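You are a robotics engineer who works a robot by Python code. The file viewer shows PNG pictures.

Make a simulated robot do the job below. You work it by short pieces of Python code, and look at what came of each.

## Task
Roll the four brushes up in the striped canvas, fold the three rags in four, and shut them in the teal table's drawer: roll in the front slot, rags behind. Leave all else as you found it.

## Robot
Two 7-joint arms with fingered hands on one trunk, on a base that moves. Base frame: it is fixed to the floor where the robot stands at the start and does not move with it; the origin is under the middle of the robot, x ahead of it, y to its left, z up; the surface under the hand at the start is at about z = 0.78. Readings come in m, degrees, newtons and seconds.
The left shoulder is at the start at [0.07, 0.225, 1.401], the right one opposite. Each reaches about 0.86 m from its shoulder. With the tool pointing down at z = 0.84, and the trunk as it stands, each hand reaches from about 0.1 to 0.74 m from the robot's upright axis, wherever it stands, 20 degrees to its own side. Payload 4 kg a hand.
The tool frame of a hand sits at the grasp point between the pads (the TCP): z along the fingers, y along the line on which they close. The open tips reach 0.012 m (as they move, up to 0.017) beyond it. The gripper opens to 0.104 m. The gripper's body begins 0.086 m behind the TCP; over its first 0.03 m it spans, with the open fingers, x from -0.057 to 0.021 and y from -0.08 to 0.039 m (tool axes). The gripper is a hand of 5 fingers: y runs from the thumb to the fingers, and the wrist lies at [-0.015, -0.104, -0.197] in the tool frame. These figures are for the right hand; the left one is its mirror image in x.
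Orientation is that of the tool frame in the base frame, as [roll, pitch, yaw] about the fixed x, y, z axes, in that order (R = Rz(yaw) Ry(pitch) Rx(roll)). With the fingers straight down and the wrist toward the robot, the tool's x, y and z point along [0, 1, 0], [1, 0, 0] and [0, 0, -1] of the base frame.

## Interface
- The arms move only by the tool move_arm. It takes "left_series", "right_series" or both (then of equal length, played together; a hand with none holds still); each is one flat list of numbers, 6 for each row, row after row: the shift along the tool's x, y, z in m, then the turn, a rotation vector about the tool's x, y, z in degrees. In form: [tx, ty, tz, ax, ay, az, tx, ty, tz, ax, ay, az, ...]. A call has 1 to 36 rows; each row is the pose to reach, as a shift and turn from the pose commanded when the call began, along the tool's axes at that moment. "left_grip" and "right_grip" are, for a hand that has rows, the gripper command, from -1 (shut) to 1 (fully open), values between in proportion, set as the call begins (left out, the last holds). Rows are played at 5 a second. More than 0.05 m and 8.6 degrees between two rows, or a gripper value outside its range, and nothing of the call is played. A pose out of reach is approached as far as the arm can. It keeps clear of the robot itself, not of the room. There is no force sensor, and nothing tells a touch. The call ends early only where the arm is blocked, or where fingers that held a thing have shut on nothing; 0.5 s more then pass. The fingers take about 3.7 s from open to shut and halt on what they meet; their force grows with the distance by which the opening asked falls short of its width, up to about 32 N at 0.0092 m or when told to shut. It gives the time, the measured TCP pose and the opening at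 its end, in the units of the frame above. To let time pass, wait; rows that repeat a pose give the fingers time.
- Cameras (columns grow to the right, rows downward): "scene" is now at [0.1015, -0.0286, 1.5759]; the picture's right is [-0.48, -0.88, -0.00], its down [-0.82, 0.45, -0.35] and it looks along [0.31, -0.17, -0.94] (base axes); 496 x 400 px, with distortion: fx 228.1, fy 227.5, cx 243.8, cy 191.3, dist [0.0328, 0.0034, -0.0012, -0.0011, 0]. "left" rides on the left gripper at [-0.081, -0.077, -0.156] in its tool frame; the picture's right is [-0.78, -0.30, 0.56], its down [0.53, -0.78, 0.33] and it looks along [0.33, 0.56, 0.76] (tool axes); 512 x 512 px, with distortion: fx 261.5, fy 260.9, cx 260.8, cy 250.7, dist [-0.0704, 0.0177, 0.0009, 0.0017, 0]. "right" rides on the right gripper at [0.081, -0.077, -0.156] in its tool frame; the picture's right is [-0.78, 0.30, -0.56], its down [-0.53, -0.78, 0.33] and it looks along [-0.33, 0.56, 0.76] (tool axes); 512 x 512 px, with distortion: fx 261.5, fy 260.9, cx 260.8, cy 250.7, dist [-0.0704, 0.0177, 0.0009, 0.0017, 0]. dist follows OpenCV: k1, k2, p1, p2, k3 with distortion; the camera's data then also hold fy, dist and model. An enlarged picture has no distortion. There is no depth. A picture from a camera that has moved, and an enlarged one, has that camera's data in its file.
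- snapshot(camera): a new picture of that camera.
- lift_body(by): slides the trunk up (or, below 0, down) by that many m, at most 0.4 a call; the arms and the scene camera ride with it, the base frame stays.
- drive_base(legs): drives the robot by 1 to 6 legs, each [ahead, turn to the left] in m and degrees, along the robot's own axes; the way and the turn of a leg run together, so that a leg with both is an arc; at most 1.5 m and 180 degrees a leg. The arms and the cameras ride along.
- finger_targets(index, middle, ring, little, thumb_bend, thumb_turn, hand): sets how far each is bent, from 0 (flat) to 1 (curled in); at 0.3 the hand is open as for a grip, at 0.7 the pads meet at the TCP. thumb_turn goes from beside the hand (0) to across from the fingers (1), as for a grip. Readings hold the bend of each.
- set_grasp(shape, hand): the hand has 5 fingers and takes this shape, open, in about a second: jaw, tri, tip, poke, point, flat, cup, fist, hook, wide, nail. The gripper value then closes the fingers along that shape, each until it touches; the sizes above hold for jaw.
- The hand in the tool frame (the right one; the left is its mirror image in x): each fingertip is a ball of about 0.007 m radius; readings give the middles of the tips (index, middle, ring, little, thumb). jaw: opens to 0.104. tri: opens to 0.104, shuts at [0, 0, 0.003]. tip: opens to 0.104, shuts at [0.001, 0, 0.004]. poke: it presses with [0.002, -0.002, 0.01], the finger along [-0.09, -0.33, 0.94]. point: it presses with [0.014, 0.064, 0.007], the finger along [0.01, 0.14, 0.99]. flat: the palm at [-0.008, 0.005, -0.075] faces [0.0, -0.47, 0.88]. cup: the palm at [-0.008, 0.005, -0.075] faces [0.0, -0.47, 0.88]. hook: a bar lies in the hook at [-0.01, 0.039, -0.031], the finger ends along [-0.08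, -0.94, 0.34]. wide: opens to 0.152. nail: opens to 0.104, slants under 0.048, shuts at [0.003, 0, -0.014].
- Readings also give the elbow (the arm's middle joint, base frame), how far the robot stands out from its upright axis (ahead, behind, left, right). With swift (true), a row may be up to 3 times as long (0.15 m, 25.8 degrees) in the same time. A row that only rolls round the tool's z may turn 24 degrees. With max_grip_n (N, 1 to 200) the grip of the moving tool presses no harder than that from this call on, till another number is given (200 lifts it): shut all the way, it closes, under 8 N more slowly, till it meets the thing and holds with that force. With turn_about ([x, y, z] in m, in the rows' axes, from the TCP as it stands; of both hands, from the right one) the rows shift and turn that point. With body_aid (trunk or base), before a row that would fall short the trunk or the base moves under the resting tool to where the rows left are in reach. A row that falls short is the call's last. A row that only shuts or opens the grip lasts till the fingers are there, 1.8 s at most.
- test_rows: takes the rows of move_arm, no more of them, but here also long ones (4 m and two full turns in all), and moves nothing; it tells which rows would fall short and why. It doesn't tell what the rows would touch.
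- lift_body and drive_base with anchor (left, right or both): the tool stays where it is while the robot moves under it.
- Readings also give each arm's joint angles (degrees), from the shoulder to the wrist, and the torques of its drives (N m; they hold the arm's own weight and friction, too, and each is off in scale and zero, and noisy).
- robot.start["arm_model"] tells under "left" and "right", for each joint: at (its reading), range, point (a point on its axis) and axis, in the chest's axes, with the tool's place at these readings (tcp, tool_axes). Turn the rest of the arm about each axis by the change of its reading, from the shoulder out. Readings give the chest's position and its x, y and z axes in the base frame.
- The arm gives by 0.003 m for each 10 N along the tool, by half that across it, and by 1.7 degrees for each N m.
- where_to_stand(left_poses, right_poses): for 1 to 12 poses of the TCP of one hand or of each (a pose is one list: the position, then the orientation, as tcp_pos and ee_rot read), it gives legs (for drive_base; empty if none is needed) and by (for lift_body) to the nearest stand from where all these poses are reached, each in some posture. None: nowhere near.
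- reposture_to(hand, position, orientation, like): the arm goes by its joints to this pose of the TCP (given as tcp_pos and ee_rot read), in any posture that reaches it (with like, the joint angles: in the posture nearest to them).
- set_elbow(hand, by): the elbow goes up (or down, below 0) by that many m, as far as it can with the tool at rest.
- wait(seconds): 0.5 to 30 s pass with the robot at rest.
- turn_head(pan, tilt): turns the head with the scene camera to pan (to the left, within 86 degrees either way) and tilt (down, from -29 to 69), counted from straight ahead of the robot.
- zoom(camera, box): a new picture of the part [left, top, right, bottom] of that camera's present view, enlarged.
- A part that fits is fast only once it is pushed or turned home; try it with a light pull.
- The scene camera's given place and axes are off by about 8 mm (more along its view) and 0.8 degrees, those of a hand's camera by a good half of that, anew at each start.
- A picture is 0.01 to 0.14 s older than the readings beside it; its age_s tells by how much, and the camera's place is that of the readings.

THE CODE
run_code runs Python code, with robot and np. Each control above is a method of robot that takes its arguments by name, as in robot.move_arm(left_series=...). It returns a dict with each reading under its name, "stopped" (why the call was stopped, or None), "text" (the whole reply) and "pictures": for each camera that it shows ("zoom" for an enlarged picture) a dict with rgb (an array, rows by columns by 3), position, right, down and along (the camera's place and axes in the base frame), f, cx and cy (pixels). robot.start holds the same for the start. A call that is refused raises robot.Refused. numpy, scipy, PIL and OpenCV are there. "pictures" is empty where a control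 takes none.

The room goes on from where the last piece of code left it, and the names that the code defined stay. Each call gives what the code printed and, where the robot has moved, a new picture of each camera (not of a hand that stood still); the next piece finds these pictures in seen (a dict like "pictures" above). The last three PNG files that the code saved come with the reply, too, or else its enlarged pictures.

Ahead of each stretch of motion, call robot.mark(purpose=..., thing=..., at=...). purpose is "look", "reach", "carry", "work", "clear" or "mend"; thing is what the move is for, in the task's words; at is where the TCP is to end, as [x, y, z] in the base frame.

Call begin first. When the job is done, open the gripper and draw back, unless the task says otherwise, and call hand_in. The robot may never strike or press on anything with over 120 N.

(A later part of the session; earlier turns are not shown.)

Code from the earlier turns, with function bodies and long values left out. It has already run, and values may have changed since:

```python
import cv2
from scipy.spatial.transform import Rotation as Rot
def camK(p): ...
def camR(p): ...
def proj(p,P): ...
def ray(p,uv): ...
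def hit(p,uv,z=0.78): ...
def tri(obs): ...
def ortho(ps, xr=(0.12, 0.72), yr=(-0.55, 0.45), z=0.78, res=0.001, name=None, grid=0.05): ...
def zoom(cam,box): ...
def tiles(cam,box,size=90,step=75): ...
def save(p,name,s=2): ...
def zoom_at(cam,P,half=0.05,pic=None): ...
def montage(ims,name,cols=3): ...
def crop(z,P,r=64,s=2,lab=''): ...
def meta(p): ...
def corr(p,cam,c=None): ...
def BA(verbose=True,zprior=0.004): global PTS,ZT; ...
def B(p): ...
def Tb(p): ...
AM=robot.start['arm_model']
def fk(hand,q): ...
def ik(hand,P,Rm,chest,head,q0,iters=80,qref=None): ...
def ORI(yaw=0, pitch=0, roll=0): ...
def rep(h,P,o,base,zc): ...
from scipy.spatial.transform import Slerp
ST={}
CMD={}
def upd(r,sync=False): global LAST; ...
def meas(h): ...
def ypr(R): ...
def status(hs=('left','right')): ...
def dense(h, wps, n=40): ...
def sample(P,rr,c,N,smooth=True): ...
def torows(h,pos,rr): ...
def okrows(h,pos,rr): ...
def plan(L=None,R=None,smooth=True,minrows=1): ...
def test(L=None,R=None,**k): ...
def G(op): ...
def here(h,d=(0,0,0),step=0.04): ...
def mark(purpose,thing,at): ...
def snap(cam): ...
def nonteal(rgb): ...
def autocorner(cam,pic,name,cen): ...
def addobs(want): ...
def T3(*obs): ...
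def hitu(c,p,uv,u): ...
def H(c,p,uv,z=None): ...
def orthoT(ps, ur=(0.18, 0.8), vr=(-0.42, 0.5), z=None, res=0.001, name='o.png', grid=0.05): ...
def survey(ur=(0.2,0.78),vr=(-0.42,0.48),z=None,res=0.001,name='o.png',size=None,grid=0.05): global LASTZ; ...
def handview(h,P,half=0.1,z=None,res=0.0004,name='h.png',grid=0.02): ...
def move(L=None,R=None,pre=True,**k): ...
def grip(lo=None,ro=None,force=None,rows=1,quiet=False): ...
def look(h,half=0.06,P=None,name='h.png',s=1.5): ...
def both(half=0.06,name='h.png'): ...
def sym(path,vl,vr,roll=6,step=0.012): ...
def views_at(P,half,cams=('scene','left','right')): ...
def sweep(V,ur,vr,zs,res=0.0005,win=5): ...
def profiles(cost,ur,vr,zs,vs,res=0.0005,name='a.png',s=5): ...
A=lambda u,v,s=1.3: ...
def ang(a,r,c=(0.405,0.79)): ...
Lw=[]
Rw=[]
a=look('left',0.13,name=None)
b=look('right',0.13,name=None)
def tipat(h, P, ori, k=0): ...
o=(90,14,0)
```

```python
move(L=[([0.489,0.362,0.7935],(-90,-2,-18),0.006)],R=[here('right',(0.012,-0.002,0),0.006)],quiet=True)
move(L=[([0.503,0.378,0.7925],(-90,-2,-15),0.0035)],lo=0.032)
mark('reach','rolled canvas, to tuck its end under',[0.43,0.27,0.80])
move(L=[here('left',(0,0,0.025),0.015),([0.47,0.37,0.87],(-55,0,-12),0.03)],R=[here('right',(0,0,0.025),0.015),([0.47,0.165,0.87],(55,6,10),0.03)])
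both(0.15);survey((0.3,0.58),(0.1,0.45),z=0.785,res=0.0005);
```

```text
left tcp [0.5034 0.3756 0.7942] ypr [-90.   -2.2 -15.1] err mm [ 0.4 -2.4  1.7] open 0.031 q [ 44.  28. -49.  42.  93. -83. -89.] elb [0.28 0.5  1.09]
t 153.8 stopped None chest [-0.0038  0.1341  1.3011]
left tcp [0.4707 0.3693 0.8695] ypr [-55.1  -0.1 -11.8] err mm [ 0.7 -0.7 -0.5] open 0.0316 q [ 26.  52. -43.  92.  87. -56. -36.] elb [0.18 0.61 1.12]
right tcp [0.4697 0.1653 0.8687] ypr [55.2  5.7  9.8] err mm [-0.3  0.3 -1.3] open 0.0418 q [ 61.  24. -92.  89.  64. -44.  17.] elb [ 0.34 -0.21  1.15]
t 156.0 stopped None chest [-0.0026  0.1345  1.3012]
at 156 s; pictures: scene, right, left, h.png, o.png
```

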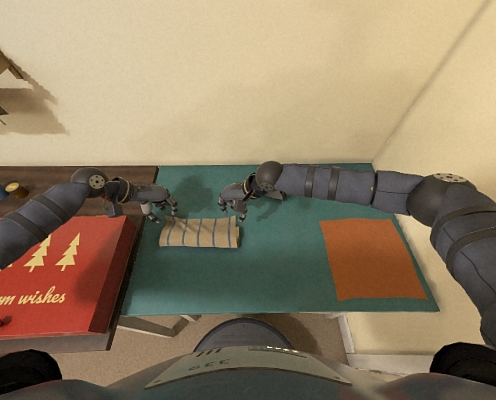

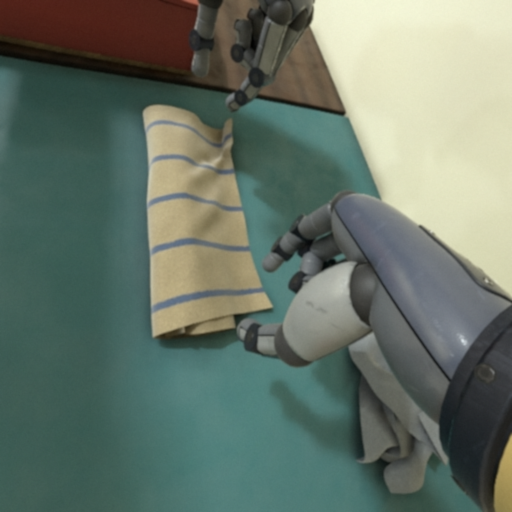

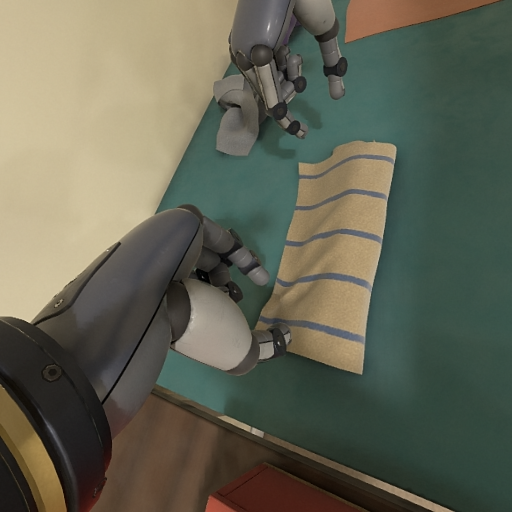

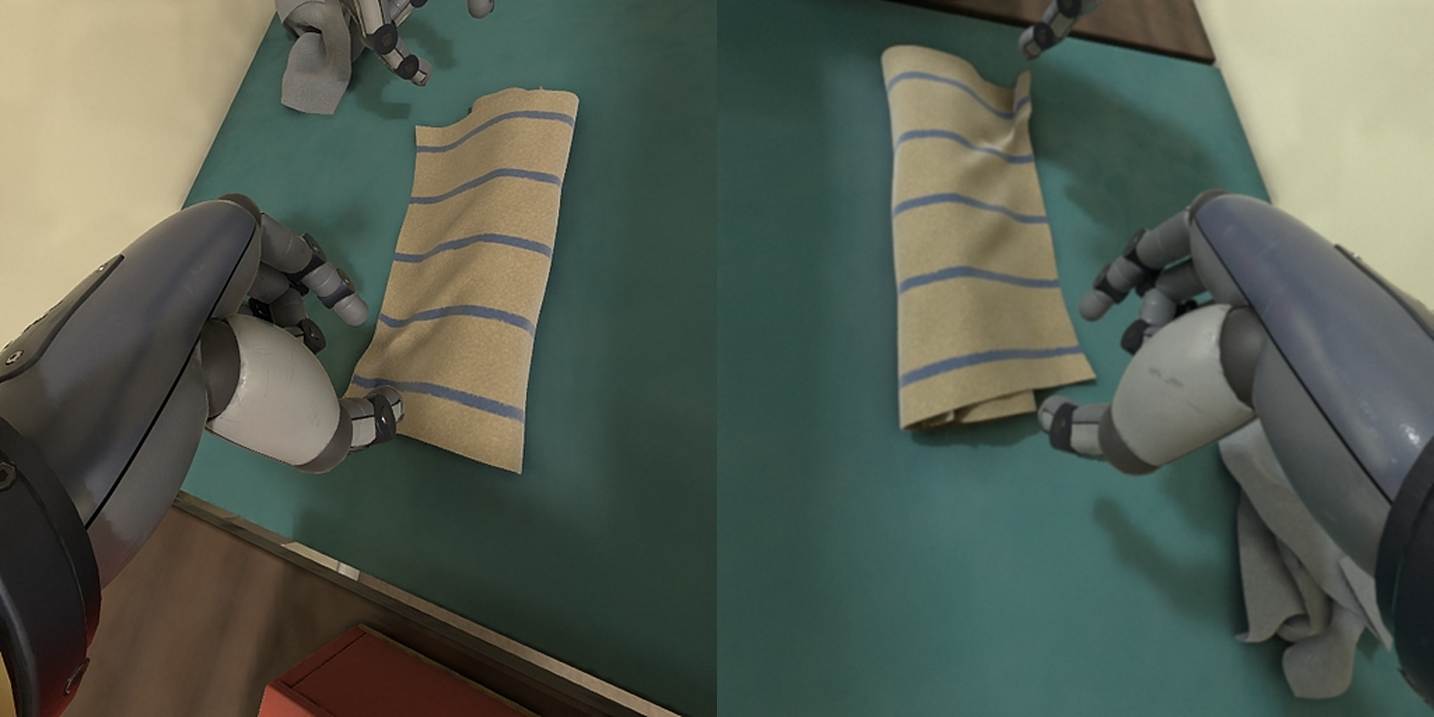

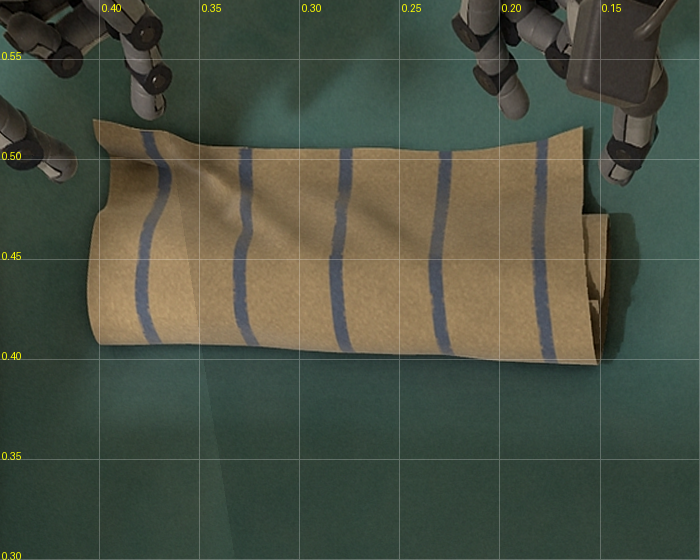

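```python
V=views_at([0.45,0.275,0.80],0.15)
ur,vr=(0.39,0.52),(0.13,0.42);zs=np.arange(0.774,0.835,0.001)
Hm,Cm,cost=sweep(V,ur,vr,zs)
profiles(cost,ur,vr,zs,(0.372,0.327,0.28,0.23,0.18,0.255),name='a.png')
look('right',0.05,P=[0.44,0.16,0.795],name='b.png');
```

```text
at 156 s; pictures: a.png, b.png
```

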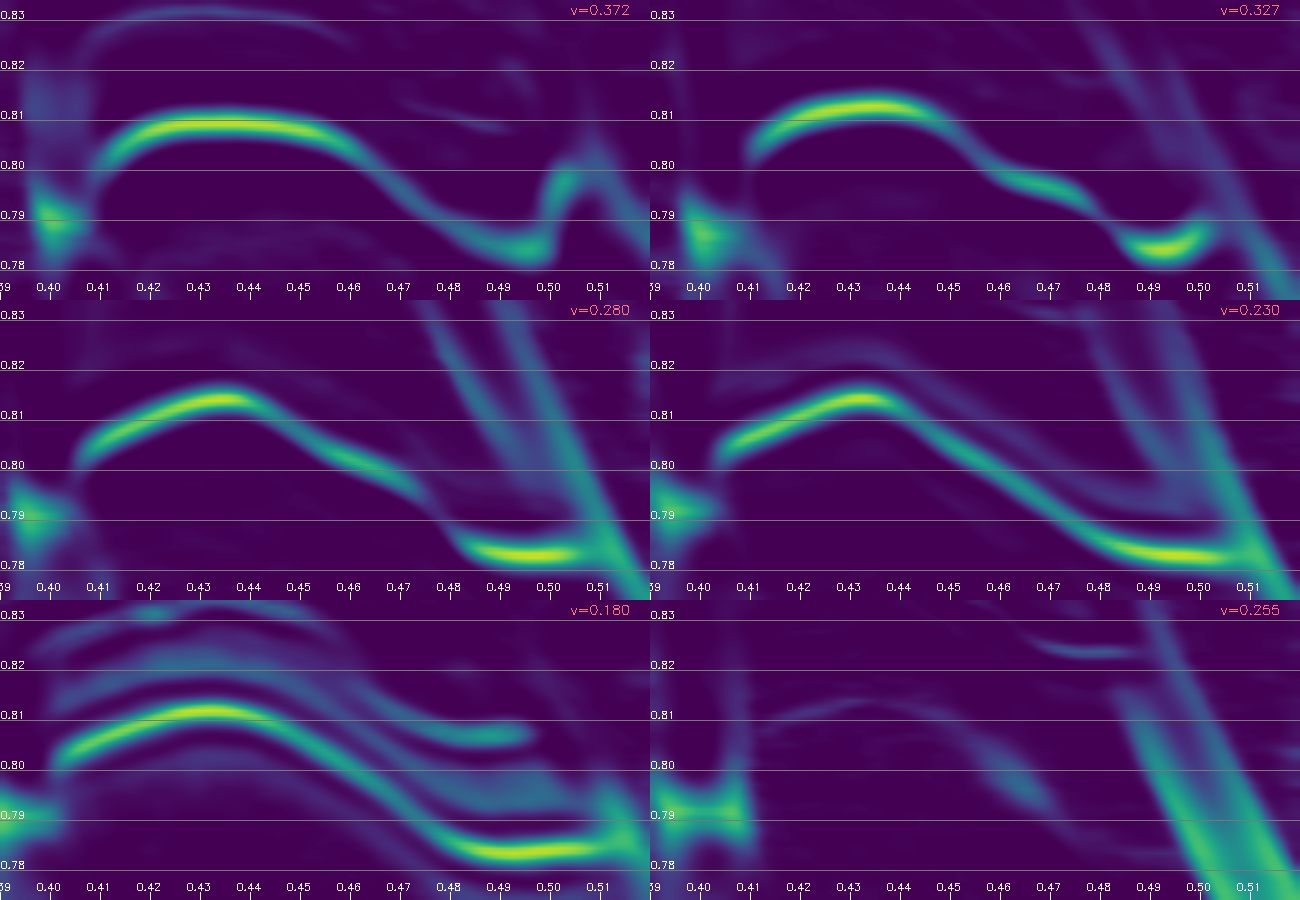

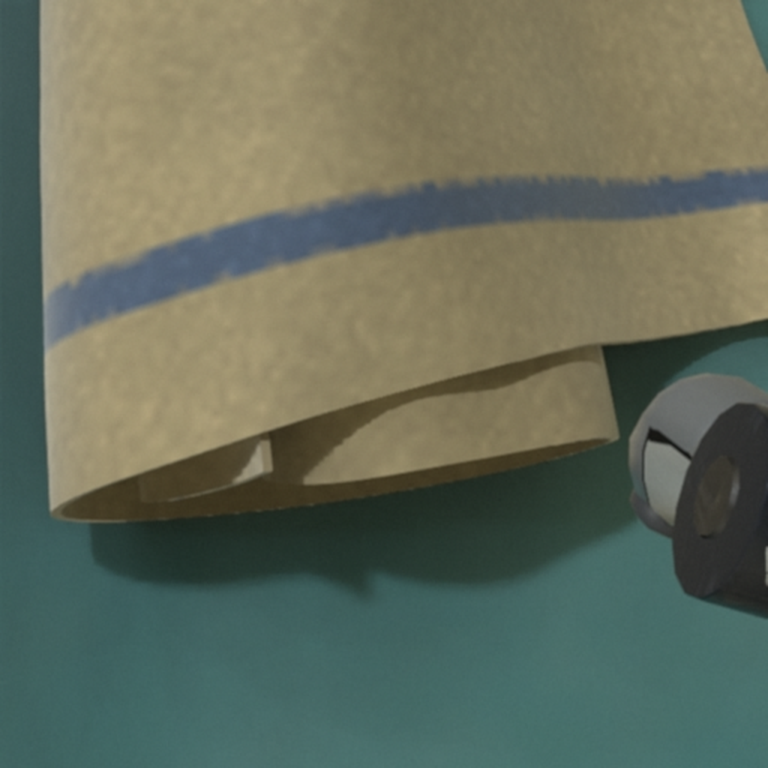

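```python
upd(robot.set_grasp(shape='jaw',hand='left'))
move(L=[([0.445,0.30,0.865],(-20,0,-4),0.03),([0.434,0.26,0.835],(-2,0,0),0.02)],R=[([0.43,0.03,0.885],(35,3,5),0.04),([0.385,-0.12,0.885],(10,0,0),0.04)],lo=0.076)
move(L=[([0.434,0.26,0.7945],(-2,0,0),0.012)])
grip(lo=0.0,force=10)
look('left',0.15);survey((0.3,0.58),(0.1,0.45),z=0.795,res=0.0005);
```

```text
STOPPED stopped in row 9 (right hand): the arm was blocked; the commanded pose is now the measured one
t: 159.9
left_tcp_pos: [0.4792, 0.1999, 0.8537]
left_ee_rot: [-179.9, 2.6, 69.2]
left_opening: 0.0766
left_shape: jaw
left_bend: [0.41, 0.41, 0.4, 0.41, 0.4, 0.99]
left_fingertips: [[-0.0058, 0.0448, 0.0039], [0.0115, 0.0447, 0.0039], [0.027, 0.0462, 0.0012], [0.0428, 0.0463, -0.0141], [0.0001, -0.0463, 0.003]]
left_joint angles: [10.0, 37.1, -42.7, 116.0, 11.9, -65.6, 42.6]
left_joint torques: [7.93, 4.0, 4.29, 5.93, -0.43, 0.7, 0.0]
left_elbow: [0.22, 0.518, 1.037]
right_tcp_pos: [0.396, -0.10
left tcp [0.4387 0.2778 0.8537] ypr [-11.1   0.1  -2.6] err mm [ 4.7 17.8 18.7] open 0.0766 q [ 10.  37. -43. 116.  12. -66.  43.] elb [0.13 0.55 1.04]
right tcp [ 0.4079 -0.0361  0.884 ] ypr [23.2  1.7  2.4] err mm [22.9 83.9 -1. ] open 0.0418 q [ 45.  60. -84. 123.  23. -51.  58.] elb [ 0.2  -0.36  1.17]
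t 159.9 stopped stopped in row 9 (right hand): the arm was blocked; the commanded pose is now the measured one chest [-0.0032  0.1359  1.3013]
Traceback (most recent call last):
  File "code58", line 3, in <module>
    move(L=[([0.445,0.30,0.865],(-20,0,-4),0.03),([0.434,0.26,0.835],(-2,0,0),0.02)],R=[([0.43,0.03,0.885],(35,3,5),0.04),([0.385,-0.12,0.885],(10,0,0),0.04)],lo=0.076)
    ~~~~^^^^^^^^^^^^^^^^^^^^^^^^^^^^^^^^^^^^^^^^^^^^^^^^^^^^^^^^^^^^^^^^^^^^^^^^^^^^^^^^^^^^^^^^^^^^^^^^^^^^^^^^^^^^^^^^^^^^^^^^^^^^^^^^^^^^^^^^^^^^^^^^^^^^^^^^^^^^^^^^
  File "code18", line 14, in move
    r=_move(L,R,**k)
  File "code9", line 78, in move
    raise RuntimeError('stopped')
RuntimeError: stopped
at 160 s; pictures: scene, right, left
```

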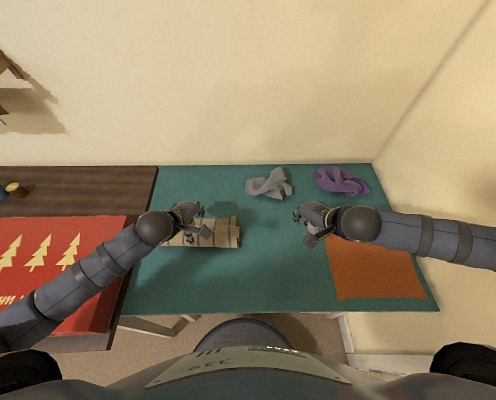

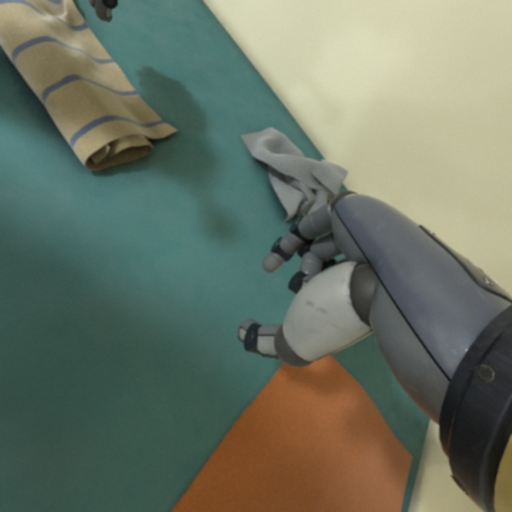

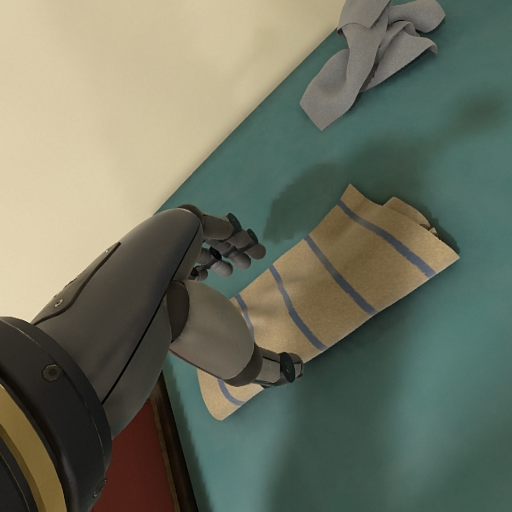

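```python
print(LAST['text'])
def chestpose():
    return np.array(ST['chest position']),np.array(ST['chest axes']).T
def simpath(h,poses,q0,w=None,bias=0.0,qref=None,chest=None):
    c,Rc=chest or chestpose();rg=np.array(AM[h]['range']);q=np.array(q0,float);out=[]
    W=np.diag(np.ones(7) if w is None else w)
    for P,Rm in poses:
        P=Rc.T@(P-c);Rm=Rc.T@Rm
        for it in range(4):
            p,R,pts,axs=fk(h,q)
            e=np.r_[P-p,0.3*Rot.from_matrix(Rm@R.T).as_rotvec()];J=np.r_[np.cross(axs,p-pts).T,0.3*axs.T]
            Ji=W@J.T@np.linalg.inv(J@W@J.T+1e-5*np.eye(6));dq=Ji@e
            if bias and it==0: dq=dq+(np.eye(7)-Ji@J)@np.radians(np.array(qref)-q)*bias
            q=np.clip(q+np.degrees(dq*min(1,0.3/max(1e-9,np.abs(dq).max()))),rg[:,0],rg[:,1])
        pts=fk(h,q)[2];out.append((q.copy(),Tb(pts[3]@Rc.T+c),Tb(pts[5]@Rc.T+c)))
    return out
def lin(a,b,n=15):
    s=Slerp([0,1],Rot.from_matrix([ORI(*a[1]),ORI(*b[1])]))
    return [(B(np.array(a[0])*(1-t)+np.array(b[0])*t),s(t).as_matrix()) for t in np.linspace(0,1,n)]
hist=[(([0.4697,0.1653,0.8687],(55.2,5.7,9.8)),[61,24,-92,89,64,-44,17],([0.4079,-0.0361,0.884],(23.2,1.7,2.4)),[45,60,-84,123,23,-51,58]),
(([0.2958,-0.0159,0.8308],(0,0,0)),[-33,13,-21,130,-17,-62,27],([0.5317,-0.2795,0.8204],(-3.1,0,0)),[6,34,-3,85,32,-53,3]),
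(([0.5324,-0.28,0.7929],(-3.1,0,0)),[7,32,-4,80,32,-49,2],([0.5289,-0.1185,0.8144],(90,0,0)),[33,30,-31,60,78,-79,-89]),
(([0.5364,-0.0971,0.792],(90.6,0,0)),[35,26,-32,54,76,-77,-92],([0.4637,0.2727,0.8179],(8,0,0)),[43,-3,-86,76,6,-74,78]),
(([0.7131,0.0608,0.7953],(1,-10,8)),[52,7,-75,36,20,-25,62],([0.3138,0.0752,0.8131],(86.8,-10,8)),[81,30,-145,104,62,10,5])]
for a,qa,b,qb in hist:
    o=simpath('right',lin(a,b),qa);print(np.round(o[-1][0]),qb,np.round(o[-1][1],3),np.round(Tb(fk('right',qb)[2][3]@chestpose()[1].T+chestpose()[0]),3))
```

```text
t: 159.9
left_tcp_pos: [0.4792, 0.1999, 0.8537]
left_ee_rot: [-179.9, 2.6, 69.2]
left_opening: 0.0766
left_shape: jaw
left_bend: [0.41, 0.41, 0.4, 0.41, 0.4, 0.99]
left_fingertips: [[-0.0058, 0.0448, 0.0039], [0.0115, 0.0447, 0.0039], [0.027, 0.0462, 0.0012], [0.0428, 0.0463, -0.0141], [0.0001, -0.0463, 0.003]]
left_joint angles: [10.0, 37.1, -42.7, 116.0, 11.9, -65.6, 42.6]
left_joint torques: [7.93, 4.0, 4.29, 5.93, -0.43, 0.7, 0.0]
left_elbow: [0.22, 0.518, 1.037]
right_tcp_pos: [0.396, -0.1043, 0.884]
right_ee_rot: [-178.3, -2.4, 103.4]
right_opening: 0.0418
right_shape: tip
right_bend: [0.55, 0.93, 0.95, 0.96, 0.54, 1.0]
right_fingertips: [[-0.0005, 0.027, 0.0045], [-0.0087, -0.0035, -0.0469], [-0.0258, -0.0072, -0.0562], [-0.0371, -0.0081, -0.0624], [-0.0012, -0.0276, 0.0032]]
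right_joint angles: [44.9, 59.5, -84.0, 123.3, 23.3, -51.1, 58.4]
right_joint torques: [9.72, 5.36, 6.27, 4.17, -0.39, 0.37, -0.03]
right_elbow: [0.133, -0.393, 1.172]
left joints allow a turn about the tool's z of: [230.0, -90.0]
right joints allow a turn about the tool's z of: [120.0, -40.0]
trunk travel left (down, up): [-0.796, 0.144]
robot x, y, heading: [0.0199, 0.1327, -9.8]
stands out: [0.52, 0.27, 0.49, 0.56]
chest position: [0.0197, 0.1345, 1.3013]
chest axes: [[0.9852, -0.1715, 0.0001], [0.1715, 0.9852, -0.0012], [0.0002, 0.0012, 1.0]]
head pan, tilt: [0.0, 55.1]
stopped in row 9 (right hand): the arm was blocked; the commanded pose is now the measured one
[ 46.  60. -85. 123.  23. -51.  59.] [45, 60, -84, 123, 23, -51, 58] [ 0.199 -0.364  1.175] [ 0.195 -0.366  1.175]
[  7.  37.  -6.  85.  34. -52.   6.] [6, 34, -3, 85, 32, -53, 3] [ 0.117 -0.285  1.04 ] [ 0.114 -0.273  1.031]
[ 34.  31. -31.  60.  78. -79. -89.] [33, 30, -31, 60, 78, -79, -89] [ 0.24  -0.249  1.07 ] [ 0.238 -0.246  1.067]
[  9. -20. -39.  76. -31. -65.  37.] [43, -3, -86, 76, 6, -74, 78] [0.13  0.037 1.003] [ 0.291 -0.053  1.062]
[  78.   33. -140.  104.   37.    7.   27.] [81, 30, -145, 104, 62, 10, 5] [ 0.34  -0.258  1.227] [ 0.351 -0.245  1.24 ]
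at 160 s; pictures: none, as the robot has not moved
```

```python
def swivel(h,sign,n=40):
    c,Rc=chestpose();q=np.array(ST[h+'_joint angles'],float);P,Rm,_,_=fk(h,q);out=[];prev=None
    for i in range(n):
        p,R,pts,axs=fk(h,q);J=np.r_[np.cross(axs,p-pts).T,0.3*axs.T];nv=np.linalg.svd(J)[2][-1]
        if prev is None:
            dz=fk(h,q+nv)[2][3][2]-pts[3][2];nv=nv*np.sign(dz)*sign
        else: nv=nv*np.sign(nv@prev)
        prev=nv;q=q+nv*4
        for _ in range(3):
            p,R,pts,axs=fk(h,q);e=np.r_[P-p,0.3*Rot.from_matrix(Rm@R.T).as_rotvec()];J=np.r_[np.cross(axs,p-pts).T,0.3*axs.T];q=q+np.degrees(np.linalg.pinv(J)@e)
        out.append((np.round(q),np.round(Tb(fk(h,q)[2][3]@Rc.T+c),3)))
    return out
for o in swivel('right',-1)[::3]: print(o)
def predict(L=None,R=None,verbose=True,**k):
    out=plan(L,R,k.get('smooth',True),k.get('minrows',1));res={}
    for h,(pos,rr) in out.items():
        o=simpath(h,list(zip(pos,rr.as_matrix())),ST[h+'_joint angles']);E=np.array([x[1] for x in o]);W=np.array([x[2] for x in o])
        res[h]=(o,E,W)
        if verbose: print(h,'end q',np.round(o[-1][0]),'elbow end',np.round(E[-1],2),'v range',np.round([E[:,1].min(),E[:,1].max()],3),'zmin',round(E[:,2].min(),3),'wrist v min',round(W[:,1].min(),3),'wrist zmin',round(W[:,2].min(),3))
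    return res
_move2=move
def move(L=None,R=None,vlim=-0.315,**k):
    res=predict(L,R,False,**k)
    if 'right' in res:
        E=res['right'][1];now=Tb(ST['right_elbow'])[1]
        if E[:,1].min()<min(vlim,now-0.002):
            predict(L,R,True,**k);raise RuntimeError('right elbow would come near the wall; nothing moved')
    return _move2(L,R,**k)
```

```text
(array([ 43.,  59., -81., 123.,  24., -52.,  57.]), array([ 0.193, -0.364,  1.168]))
(array([ 35.,  59., -73., 123.,  25., -53.,  52.]), array([ 0.179, -0.361,  1.152]))
(array([ 29.,  57., -65., 123.,  25., -55.,  48.]), array([ 0.166, -0.357,  1.135]))
(array([ 22.,  55., -56., 123.,  26., -57.,  43.]), array([ 0.151, -0.35 ,  1.118]))
(array([ 16.,  52., -49., 123.,  26., -59.,  37.]), array([ 0.136, -0.341,  1.099]))
(array([ 10.,  48., -41., 123.,  27., -62.,  32.]), array([ 0.119, -0.328,  1.079]))
(array([  5.,  44., -34., 123.,  26., -64.,  26.]), array([ 0.102, -0.31 ,  1.058]))
(array([  1.,  38., -27., 123.,  26., -67.,  19.]), array([ 0.086, -0.287,  1.037]))
(array([ -3.,  32., -21., 123.,  25., -70.,  12.]), array([ 0.07 , -0.259,  1.018]))
(array([ -5.,  25., -16., 123.,  24., -73.,   5.]), array([ 0.057, -0.227,  1.001]))
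(array([ -7.,  18., -10., 123.,  22., -76.,  -2.]), array([ 0.046, -0.19 ,  0.988]))
(array([ -8.,  11.,  -6., 123.,  20., -79., -10.]), array([ 0.039, -0.151,  0.978]))
(array([ -9.,   4.,  -1., 123.,  17., -82., -17.]), array([ 0.036, -0.111,  0.973]))
(array([ -9.,  -4.,   3., 123.,  15., -84., -25.]), array([ 0.037, -0.07 ,  0.973]))
at 160 s; pictures: none, as the robot has not moved
```

```python
mark('mend','right elbow, away from the wall',Tb(CMD['right'][0]))
upd(robot.set_elbow(hand='right',by=-0.175),True);status(('right',))
mark('reach','rolled canvas, to tuck its end under',[0.434,0.26,0.7945])
move(L=[([0.434,0.26,0.828],(-2,0,0),0.02),([0.434,0.26,0.7945],(-2,0,0),0.012)])
grip(lo=0.0,force=10)
a=look('left',0.15,name=None);b=look('right',0.07,P=[0.44,0.17,0.8],name=None);montage([cv2.resize(x['rgb'],None,fx=1.4,fy=1.4,interpolation=cv2.INTER_CUBIC) for x in(a,b)],'a.png',2)
survey((0.3,0.58),(0.1,0.45),z=0.795,res=0.0005);
```

```text
right tcp [ 0.4077 -0.0355  0.8841] ypr [23.3  1.7  2.4] err mm [0. 0. 0.] open 0.0418 q [ 44.  59. -83. 123.  24. -51.  58.] elb [ 0.2  -0.37  1.17]
t 160.7 stopped stopped (right hand): the arm was blocked; the commanded pose is now the measured one chest [-0.0034  0.1358  1.3012]
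left tcp [0.4342 0.2594 0.7946] ypr [-2.2 -0.1  0. ] err mm [ 0.2 -0.6  0.1] open 0.0766 q [  6.  28. -45. 107.  -4. -66.  51.] elb [0.11 0.5  1.01]
t 162.7 stopped None chest [-0.0034  0.1358  1.3013]
left open 0.0295 err [ 0.6 -0.7  1.1] tips [[-6.7, 16.2, 5.5], [11.2, 12.9, 3.3], [28.3, 9.7, 1.2], [43.3, 7.9, -11.6], [-1.2, -40.5, 2.9]] t 166.0
at 166 s; pictures: scene, left, a.png, o.png
```

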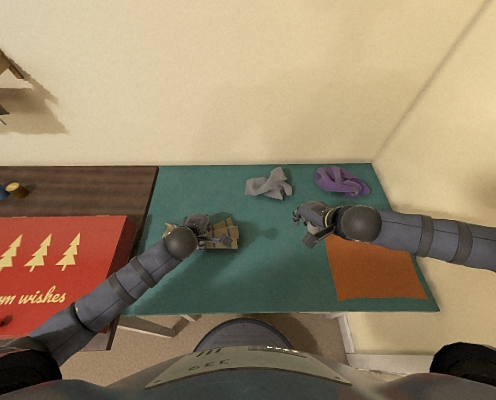

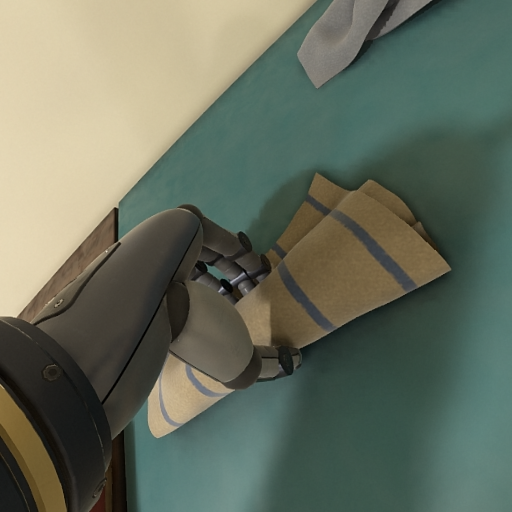

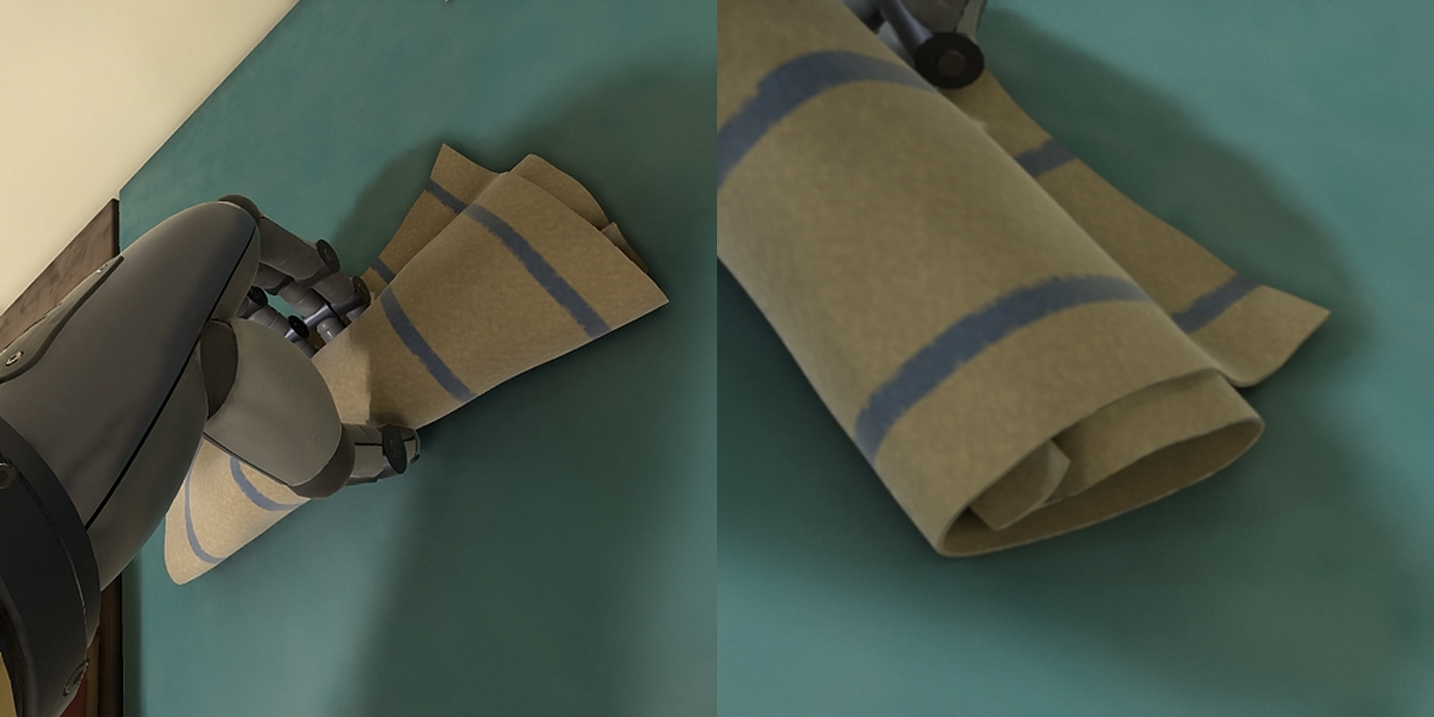

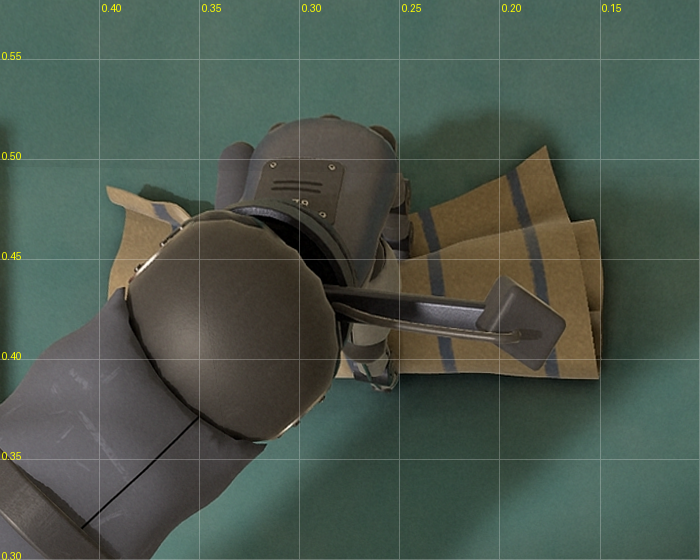

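```python
Rw=[([0.47,0.0,0.885],(25,2,2),0.02)]
res=predict(R=Rw);print(res['right'][1])
mark('mend','right elbow, away from the wall',[0.47,0.0,0.885])
move(R=Rw)
if Tb(ST['right_elbow'])[1]>-0.345:
    upd(robot.set_elbow(hand='right',by=-0.13));CMD['right']=meas('right');status(('right',))
```

```text
right end q [ 51.  49. -83. 112.  32. -52.  52.] elbow end [ 0.25 -0.33  1.16] v range [-0.36  -0.326] zmin 1.158 wrist v min -0.092 wrist zmin 1.084
[[ 0.2019 -0.3601  1.1693]
 [ 0.2151 -0.3508  1.165 ]
 [ 0.2282 -0.3409  1.1614]
 [ 0.2409 -0.3306  1.1587]
 [ 0.2462 -0.3262  1.1577]]
right tcp [ 0.4712 -0.0015  0.8847] ypr [24.8  2.2  2. ] err mm [ 1.2 -1.5 -0.3] open 0.0418 q [ 50.  49. -82. 112.  32. -52.  51.] elb [ 0.25 -0.33  1.16]
t 167.5 stopped None chest [-0.0031  0.1345  1.3013]
right tcp [ 0.4707 -0.0016  0.885 ] ypr [24.8  2.1  2.1] err mm [0. 0. 0.] open 0.0418 q [ 14.  31. -33. 112.  27. -70.  16.] elb [ 0.15 -0.25  1.02]
t 169.3 stopped None chest [-0.0032  0.1342  1.3017]
at 169 s; pictures: scene, right
```

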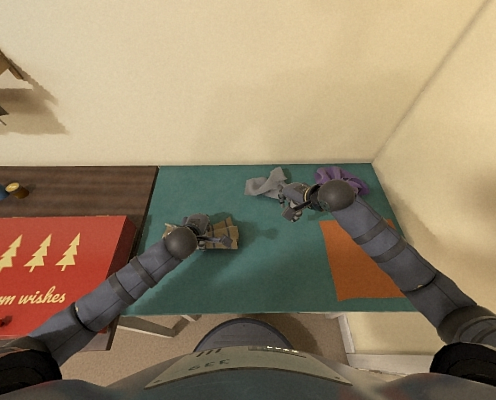

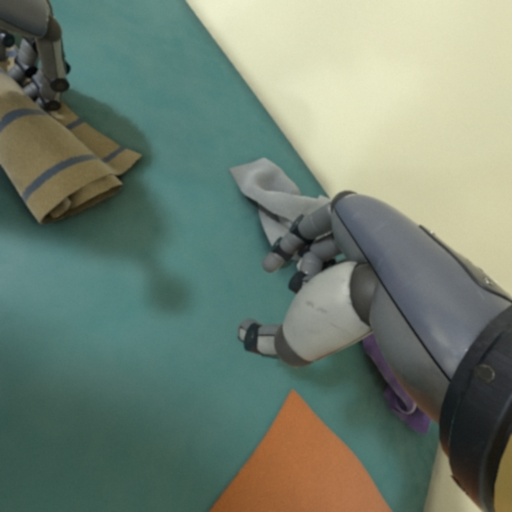

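```python
mark('work','tuck the tail under the rolled canvas and set it at the back',[0.665,0.30,0.797])
move(L=[([0.436,0.26,0.82],(-2,2,0),0.008),([0.45,0.263,0.85],(0,8,0),0.012)])
print(ST['left_fingertips'])
a=look('left',0.15,name=None);b=look('right',0.10,P=[0.45,0.2,0.83],name=None);montage([cv2.resize(x['rgb'],None,fx=1.4,fy=1.4,interpolation=cv2.INTER_CUBIC) for x in(a,b)],'a.png',2)
```

```text
left tcp [0.45   0.2613 0.8505] ypr [ 0.2  8.1 -0. ] err mm [ 0.  -1.7  0.5] open 0.004 q [ 15.  26. -42. 110.   9. -82.  47.] elb [0.16 0.49 1.01]
t 171.3 stopped None chest [-0.003   0.1345  1.3011]
[[-0.0079, 0.0031, 0.0028], [0.0112, 0.0037, 0.0057], [0.027, 0.0059, 0.0003], [0.0412, 0.0013, -0.0115], [-0.0001, -0.0242, 0.0027]]
at 173 s; pictures: scene, left, a.png
```

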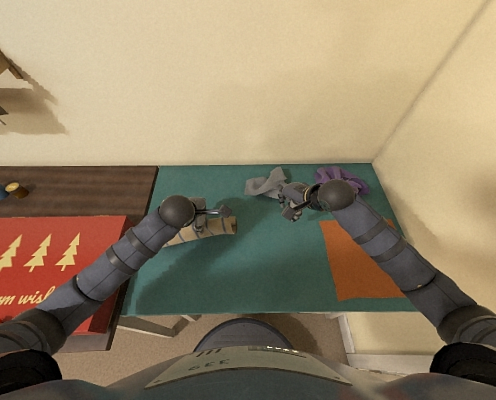

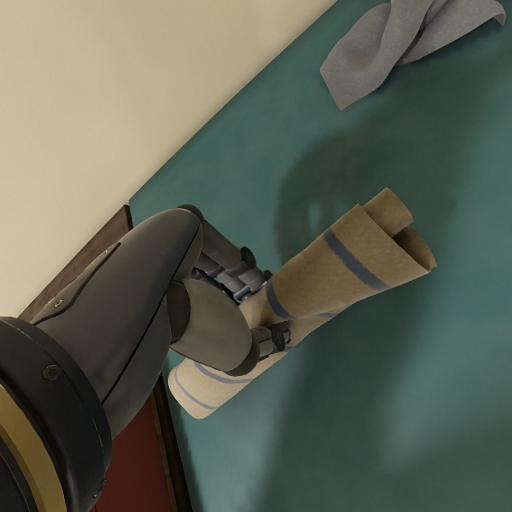

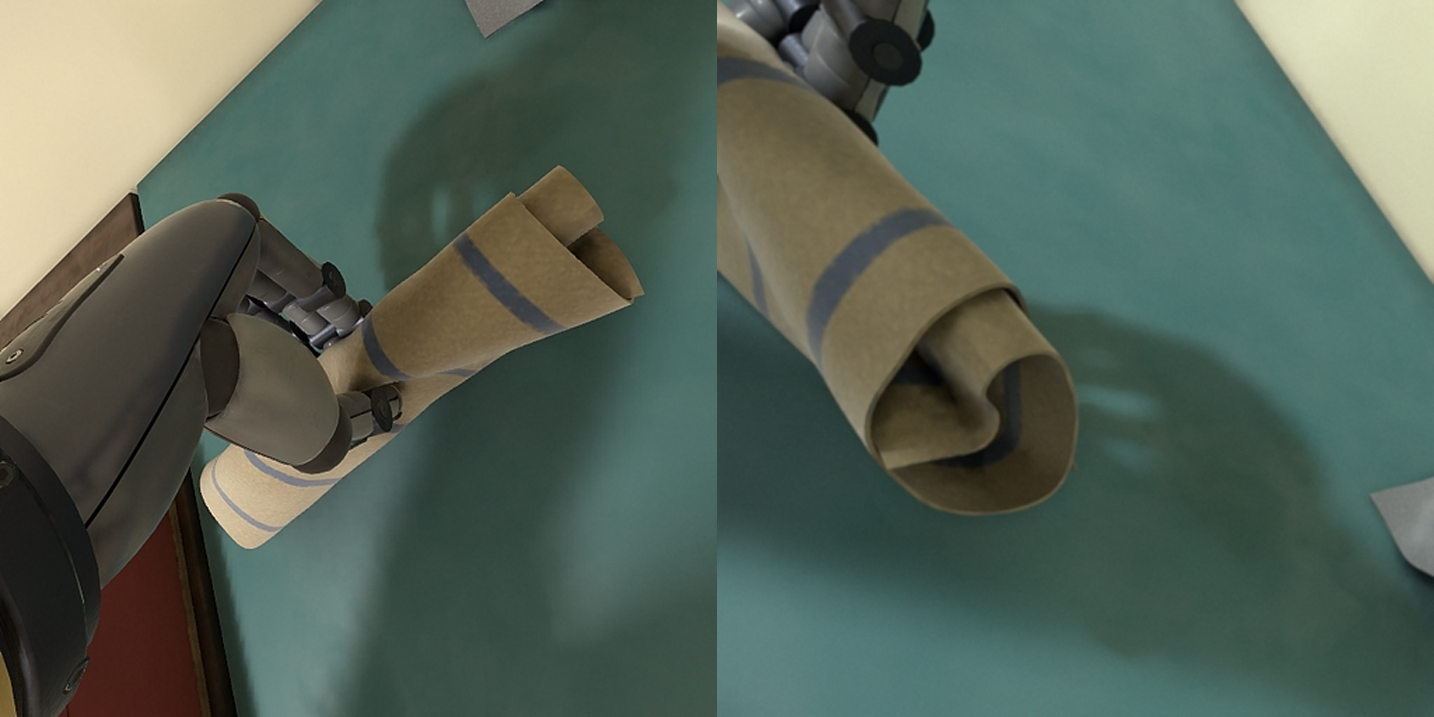

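```python
move(L=[([0.55,0.285,0.848],(0,10,0),0.025),([0.605,0.297,0.826],(0,13,0),0.012),([0.63,0.30,0.815],(0,15,0),0.008),([0.66,0.30,0.808],(0,15,0),0.008)])
print(ST['left_fingertips'])
a=look('left',0.15,name=None);b=look('right',0.09,P=[0.64,0.22,0.80],name=None);montage([cv2.resize(x['rgb'],None,fx=1.4,fy=1.4,interpolation=cv2.INTER_CUBIC) for x in(a,b)],'a.png',2)
```

```text
left tcp [0.6602 0.2981 0.808 ] ypr [-0.1 15.2 -0.1] err mm [ 0.2 -1.9  0. ] open 0.0022 q [ 47.   9. -38.  42.  25. -61.  20.] elb [0.32 0.4  1.09]
t 177.1 stopped None chest [-0.0032  0.1345  1.3011]
[[-0.0055, 0.0008, 0.0047], [0.0116, 0.0012, 0.0055], [0.0273, 0.0072, 0.0], [0.0412, 0.0013, -0.0115], [0.0007, -0.0256, 0.0046]]
at 177 s; pictures: scene, left, a.png
```

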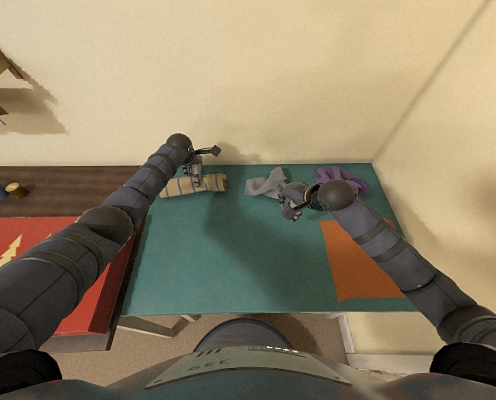

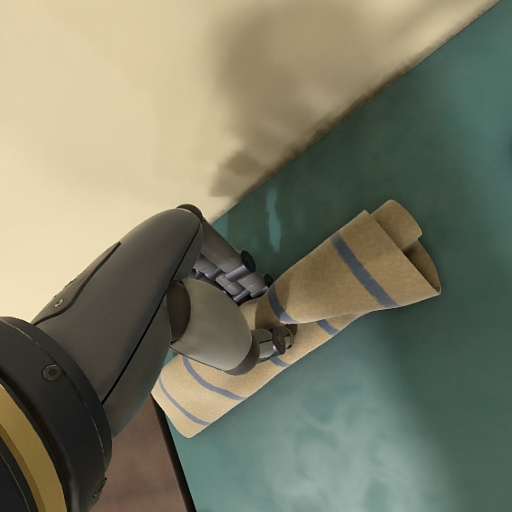

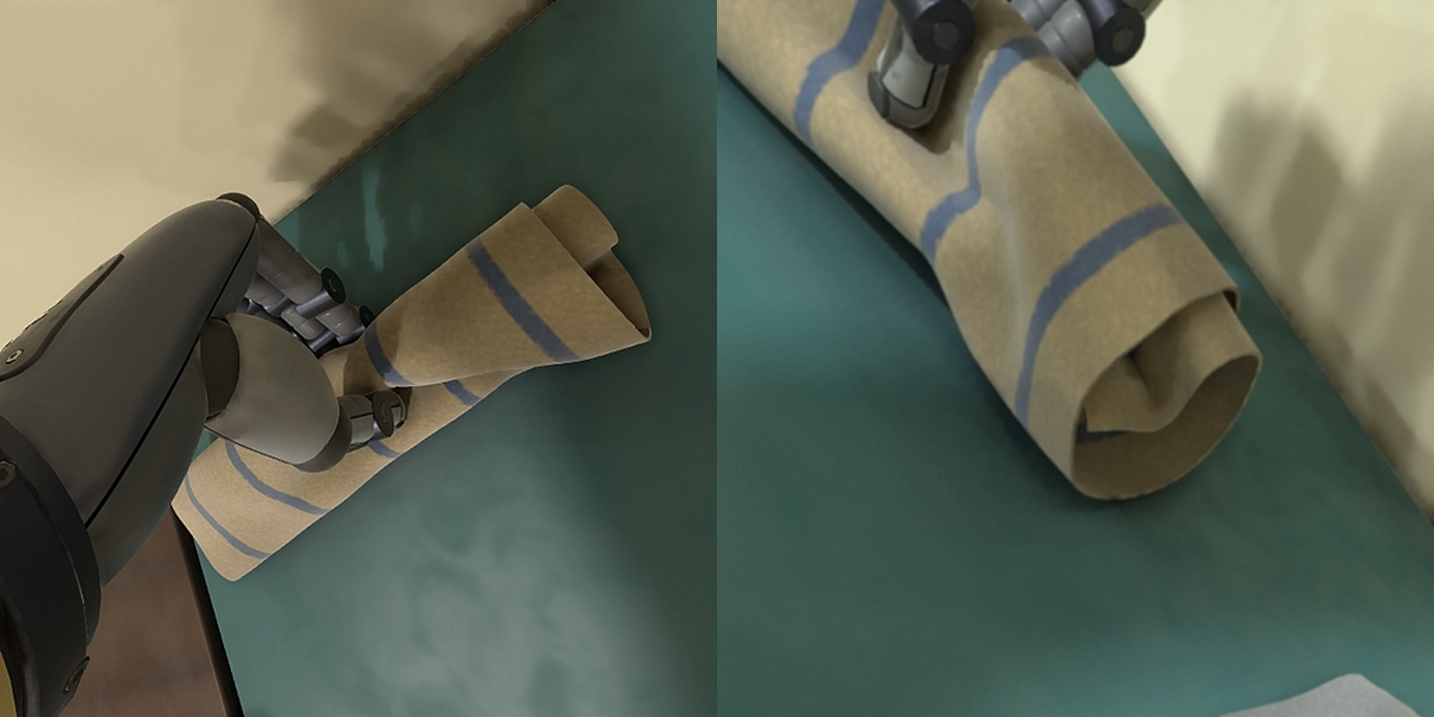

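```python
mark('clear','rolled canvas',[0.56,0.28,0.88])
grip(lo=0.04)
move(L=[([0.661,0.30,0.84],(0,12,0),0.012),([0.64,0.295,0.875],(0,6,0),0.025),([0.54,0.27,0.89],(-5,0,0),0.035)])
a=look('left',0.15,P=[0.65,0.3,0.80],name=None);b=look('right',0.07,P=[0.65,0.21,0.80],name=None);montage([cv2.resize(x['rgb'],None,fx=1.4,fy=1.4,interpolation=cv2.INTER_CUBIC) for x in(a,b)],'a.png',2)
V=views_at([0.65,0.3,0.80],0.15)
ur,vr=(0.59,0.72),(0.16,0.45);zs=np.arange(0.774,0.845,0.001)
Hm,Cm,cost=sweep(V,ur,vr,zs)
profiles(cost,ur,vr,zs,(0.41,0.36,0.315,0.27,0.225,0.2),name='b.png')
```

```text
left open 0.0387 err [ 0.3 -1.9 -0.3] tips [[-6.1, 26.9, 3.9], [11.5, 27.6, 3.8], [27.7, 28.2, -0.7], [42.2, 30.2, -11.8], [-0.1, -27.8, 2.4]] t 178.3
left tcp [0.5403 0.2681 0.89  ] ypr [-5.   0.   0.1] err mm [ 0.3 -1.9 -0. ] open 0.0391 q [ 24.  26. -40. 102.  13. -74.  38.] elb [0.2  0.49 1.03]
t 180.8 stopped None chest [-0.0029  0.1344  1.3017]
at 181 s; pictures: scene, left, a.png, b.png
```

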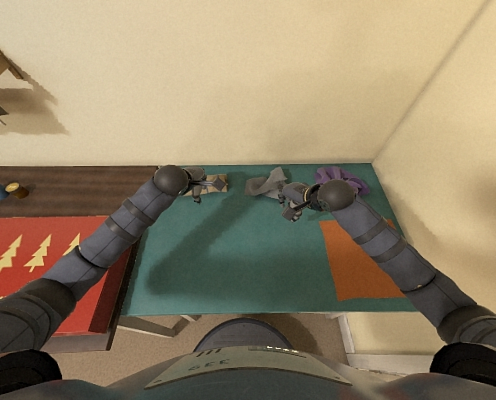

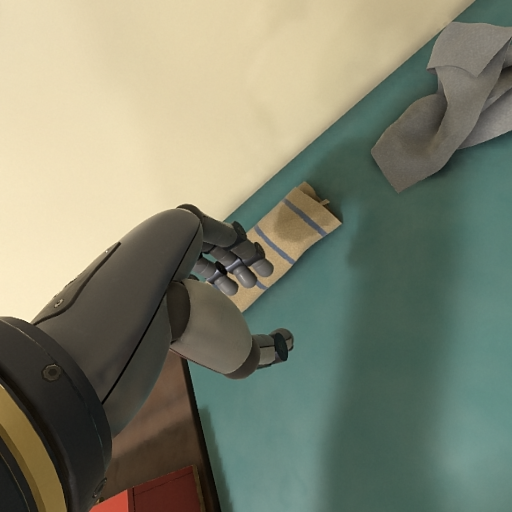

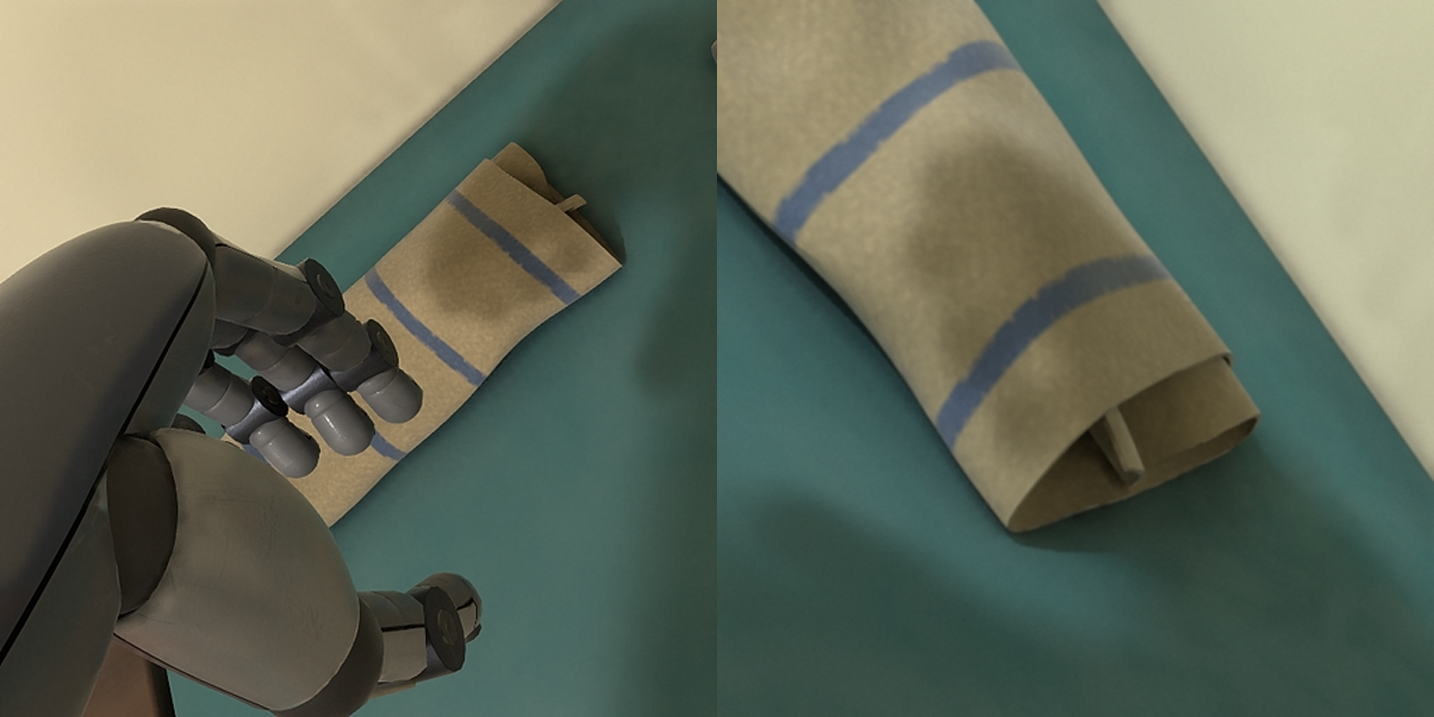

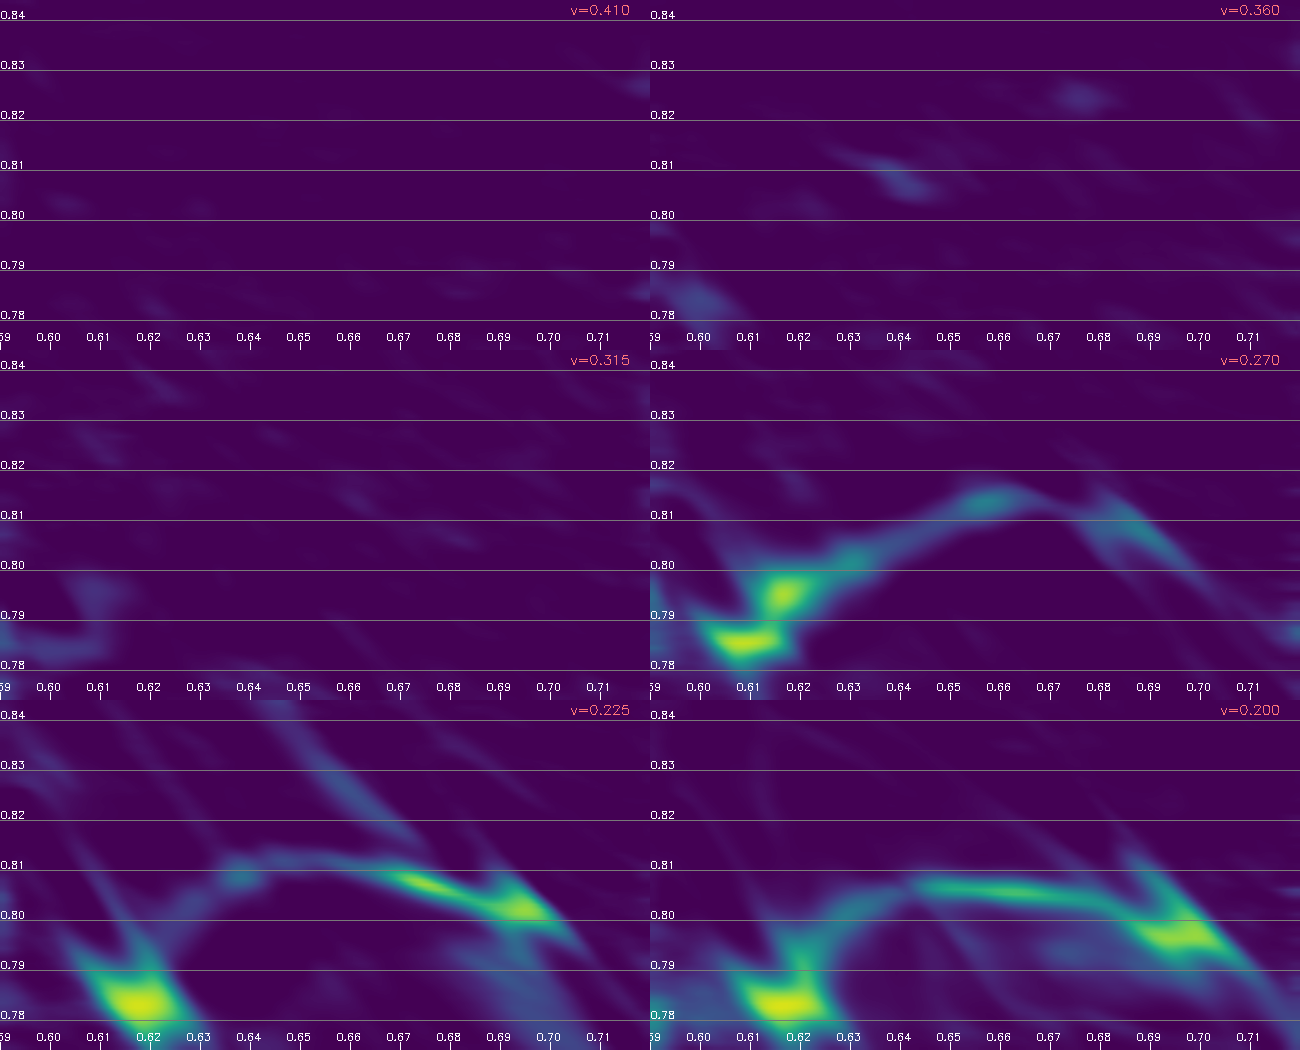

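```python
a=look('left',0.04,P=[0.655,0.19,0.795],name=None);b=look('right',0.04,P=[0.655,0.19,0.795],name=None);c=look('scene',0.07,P=[0.655,0.21,0.795],name=None)
montage([cv2.resize(x['rgb'],None,fx=1.3,fy=1.3,interpolation=cv2.INTER_CUBIC) for x in(a,b,c)],'a.png',2)
```

```text
at 181 s; pictures: a.png
```

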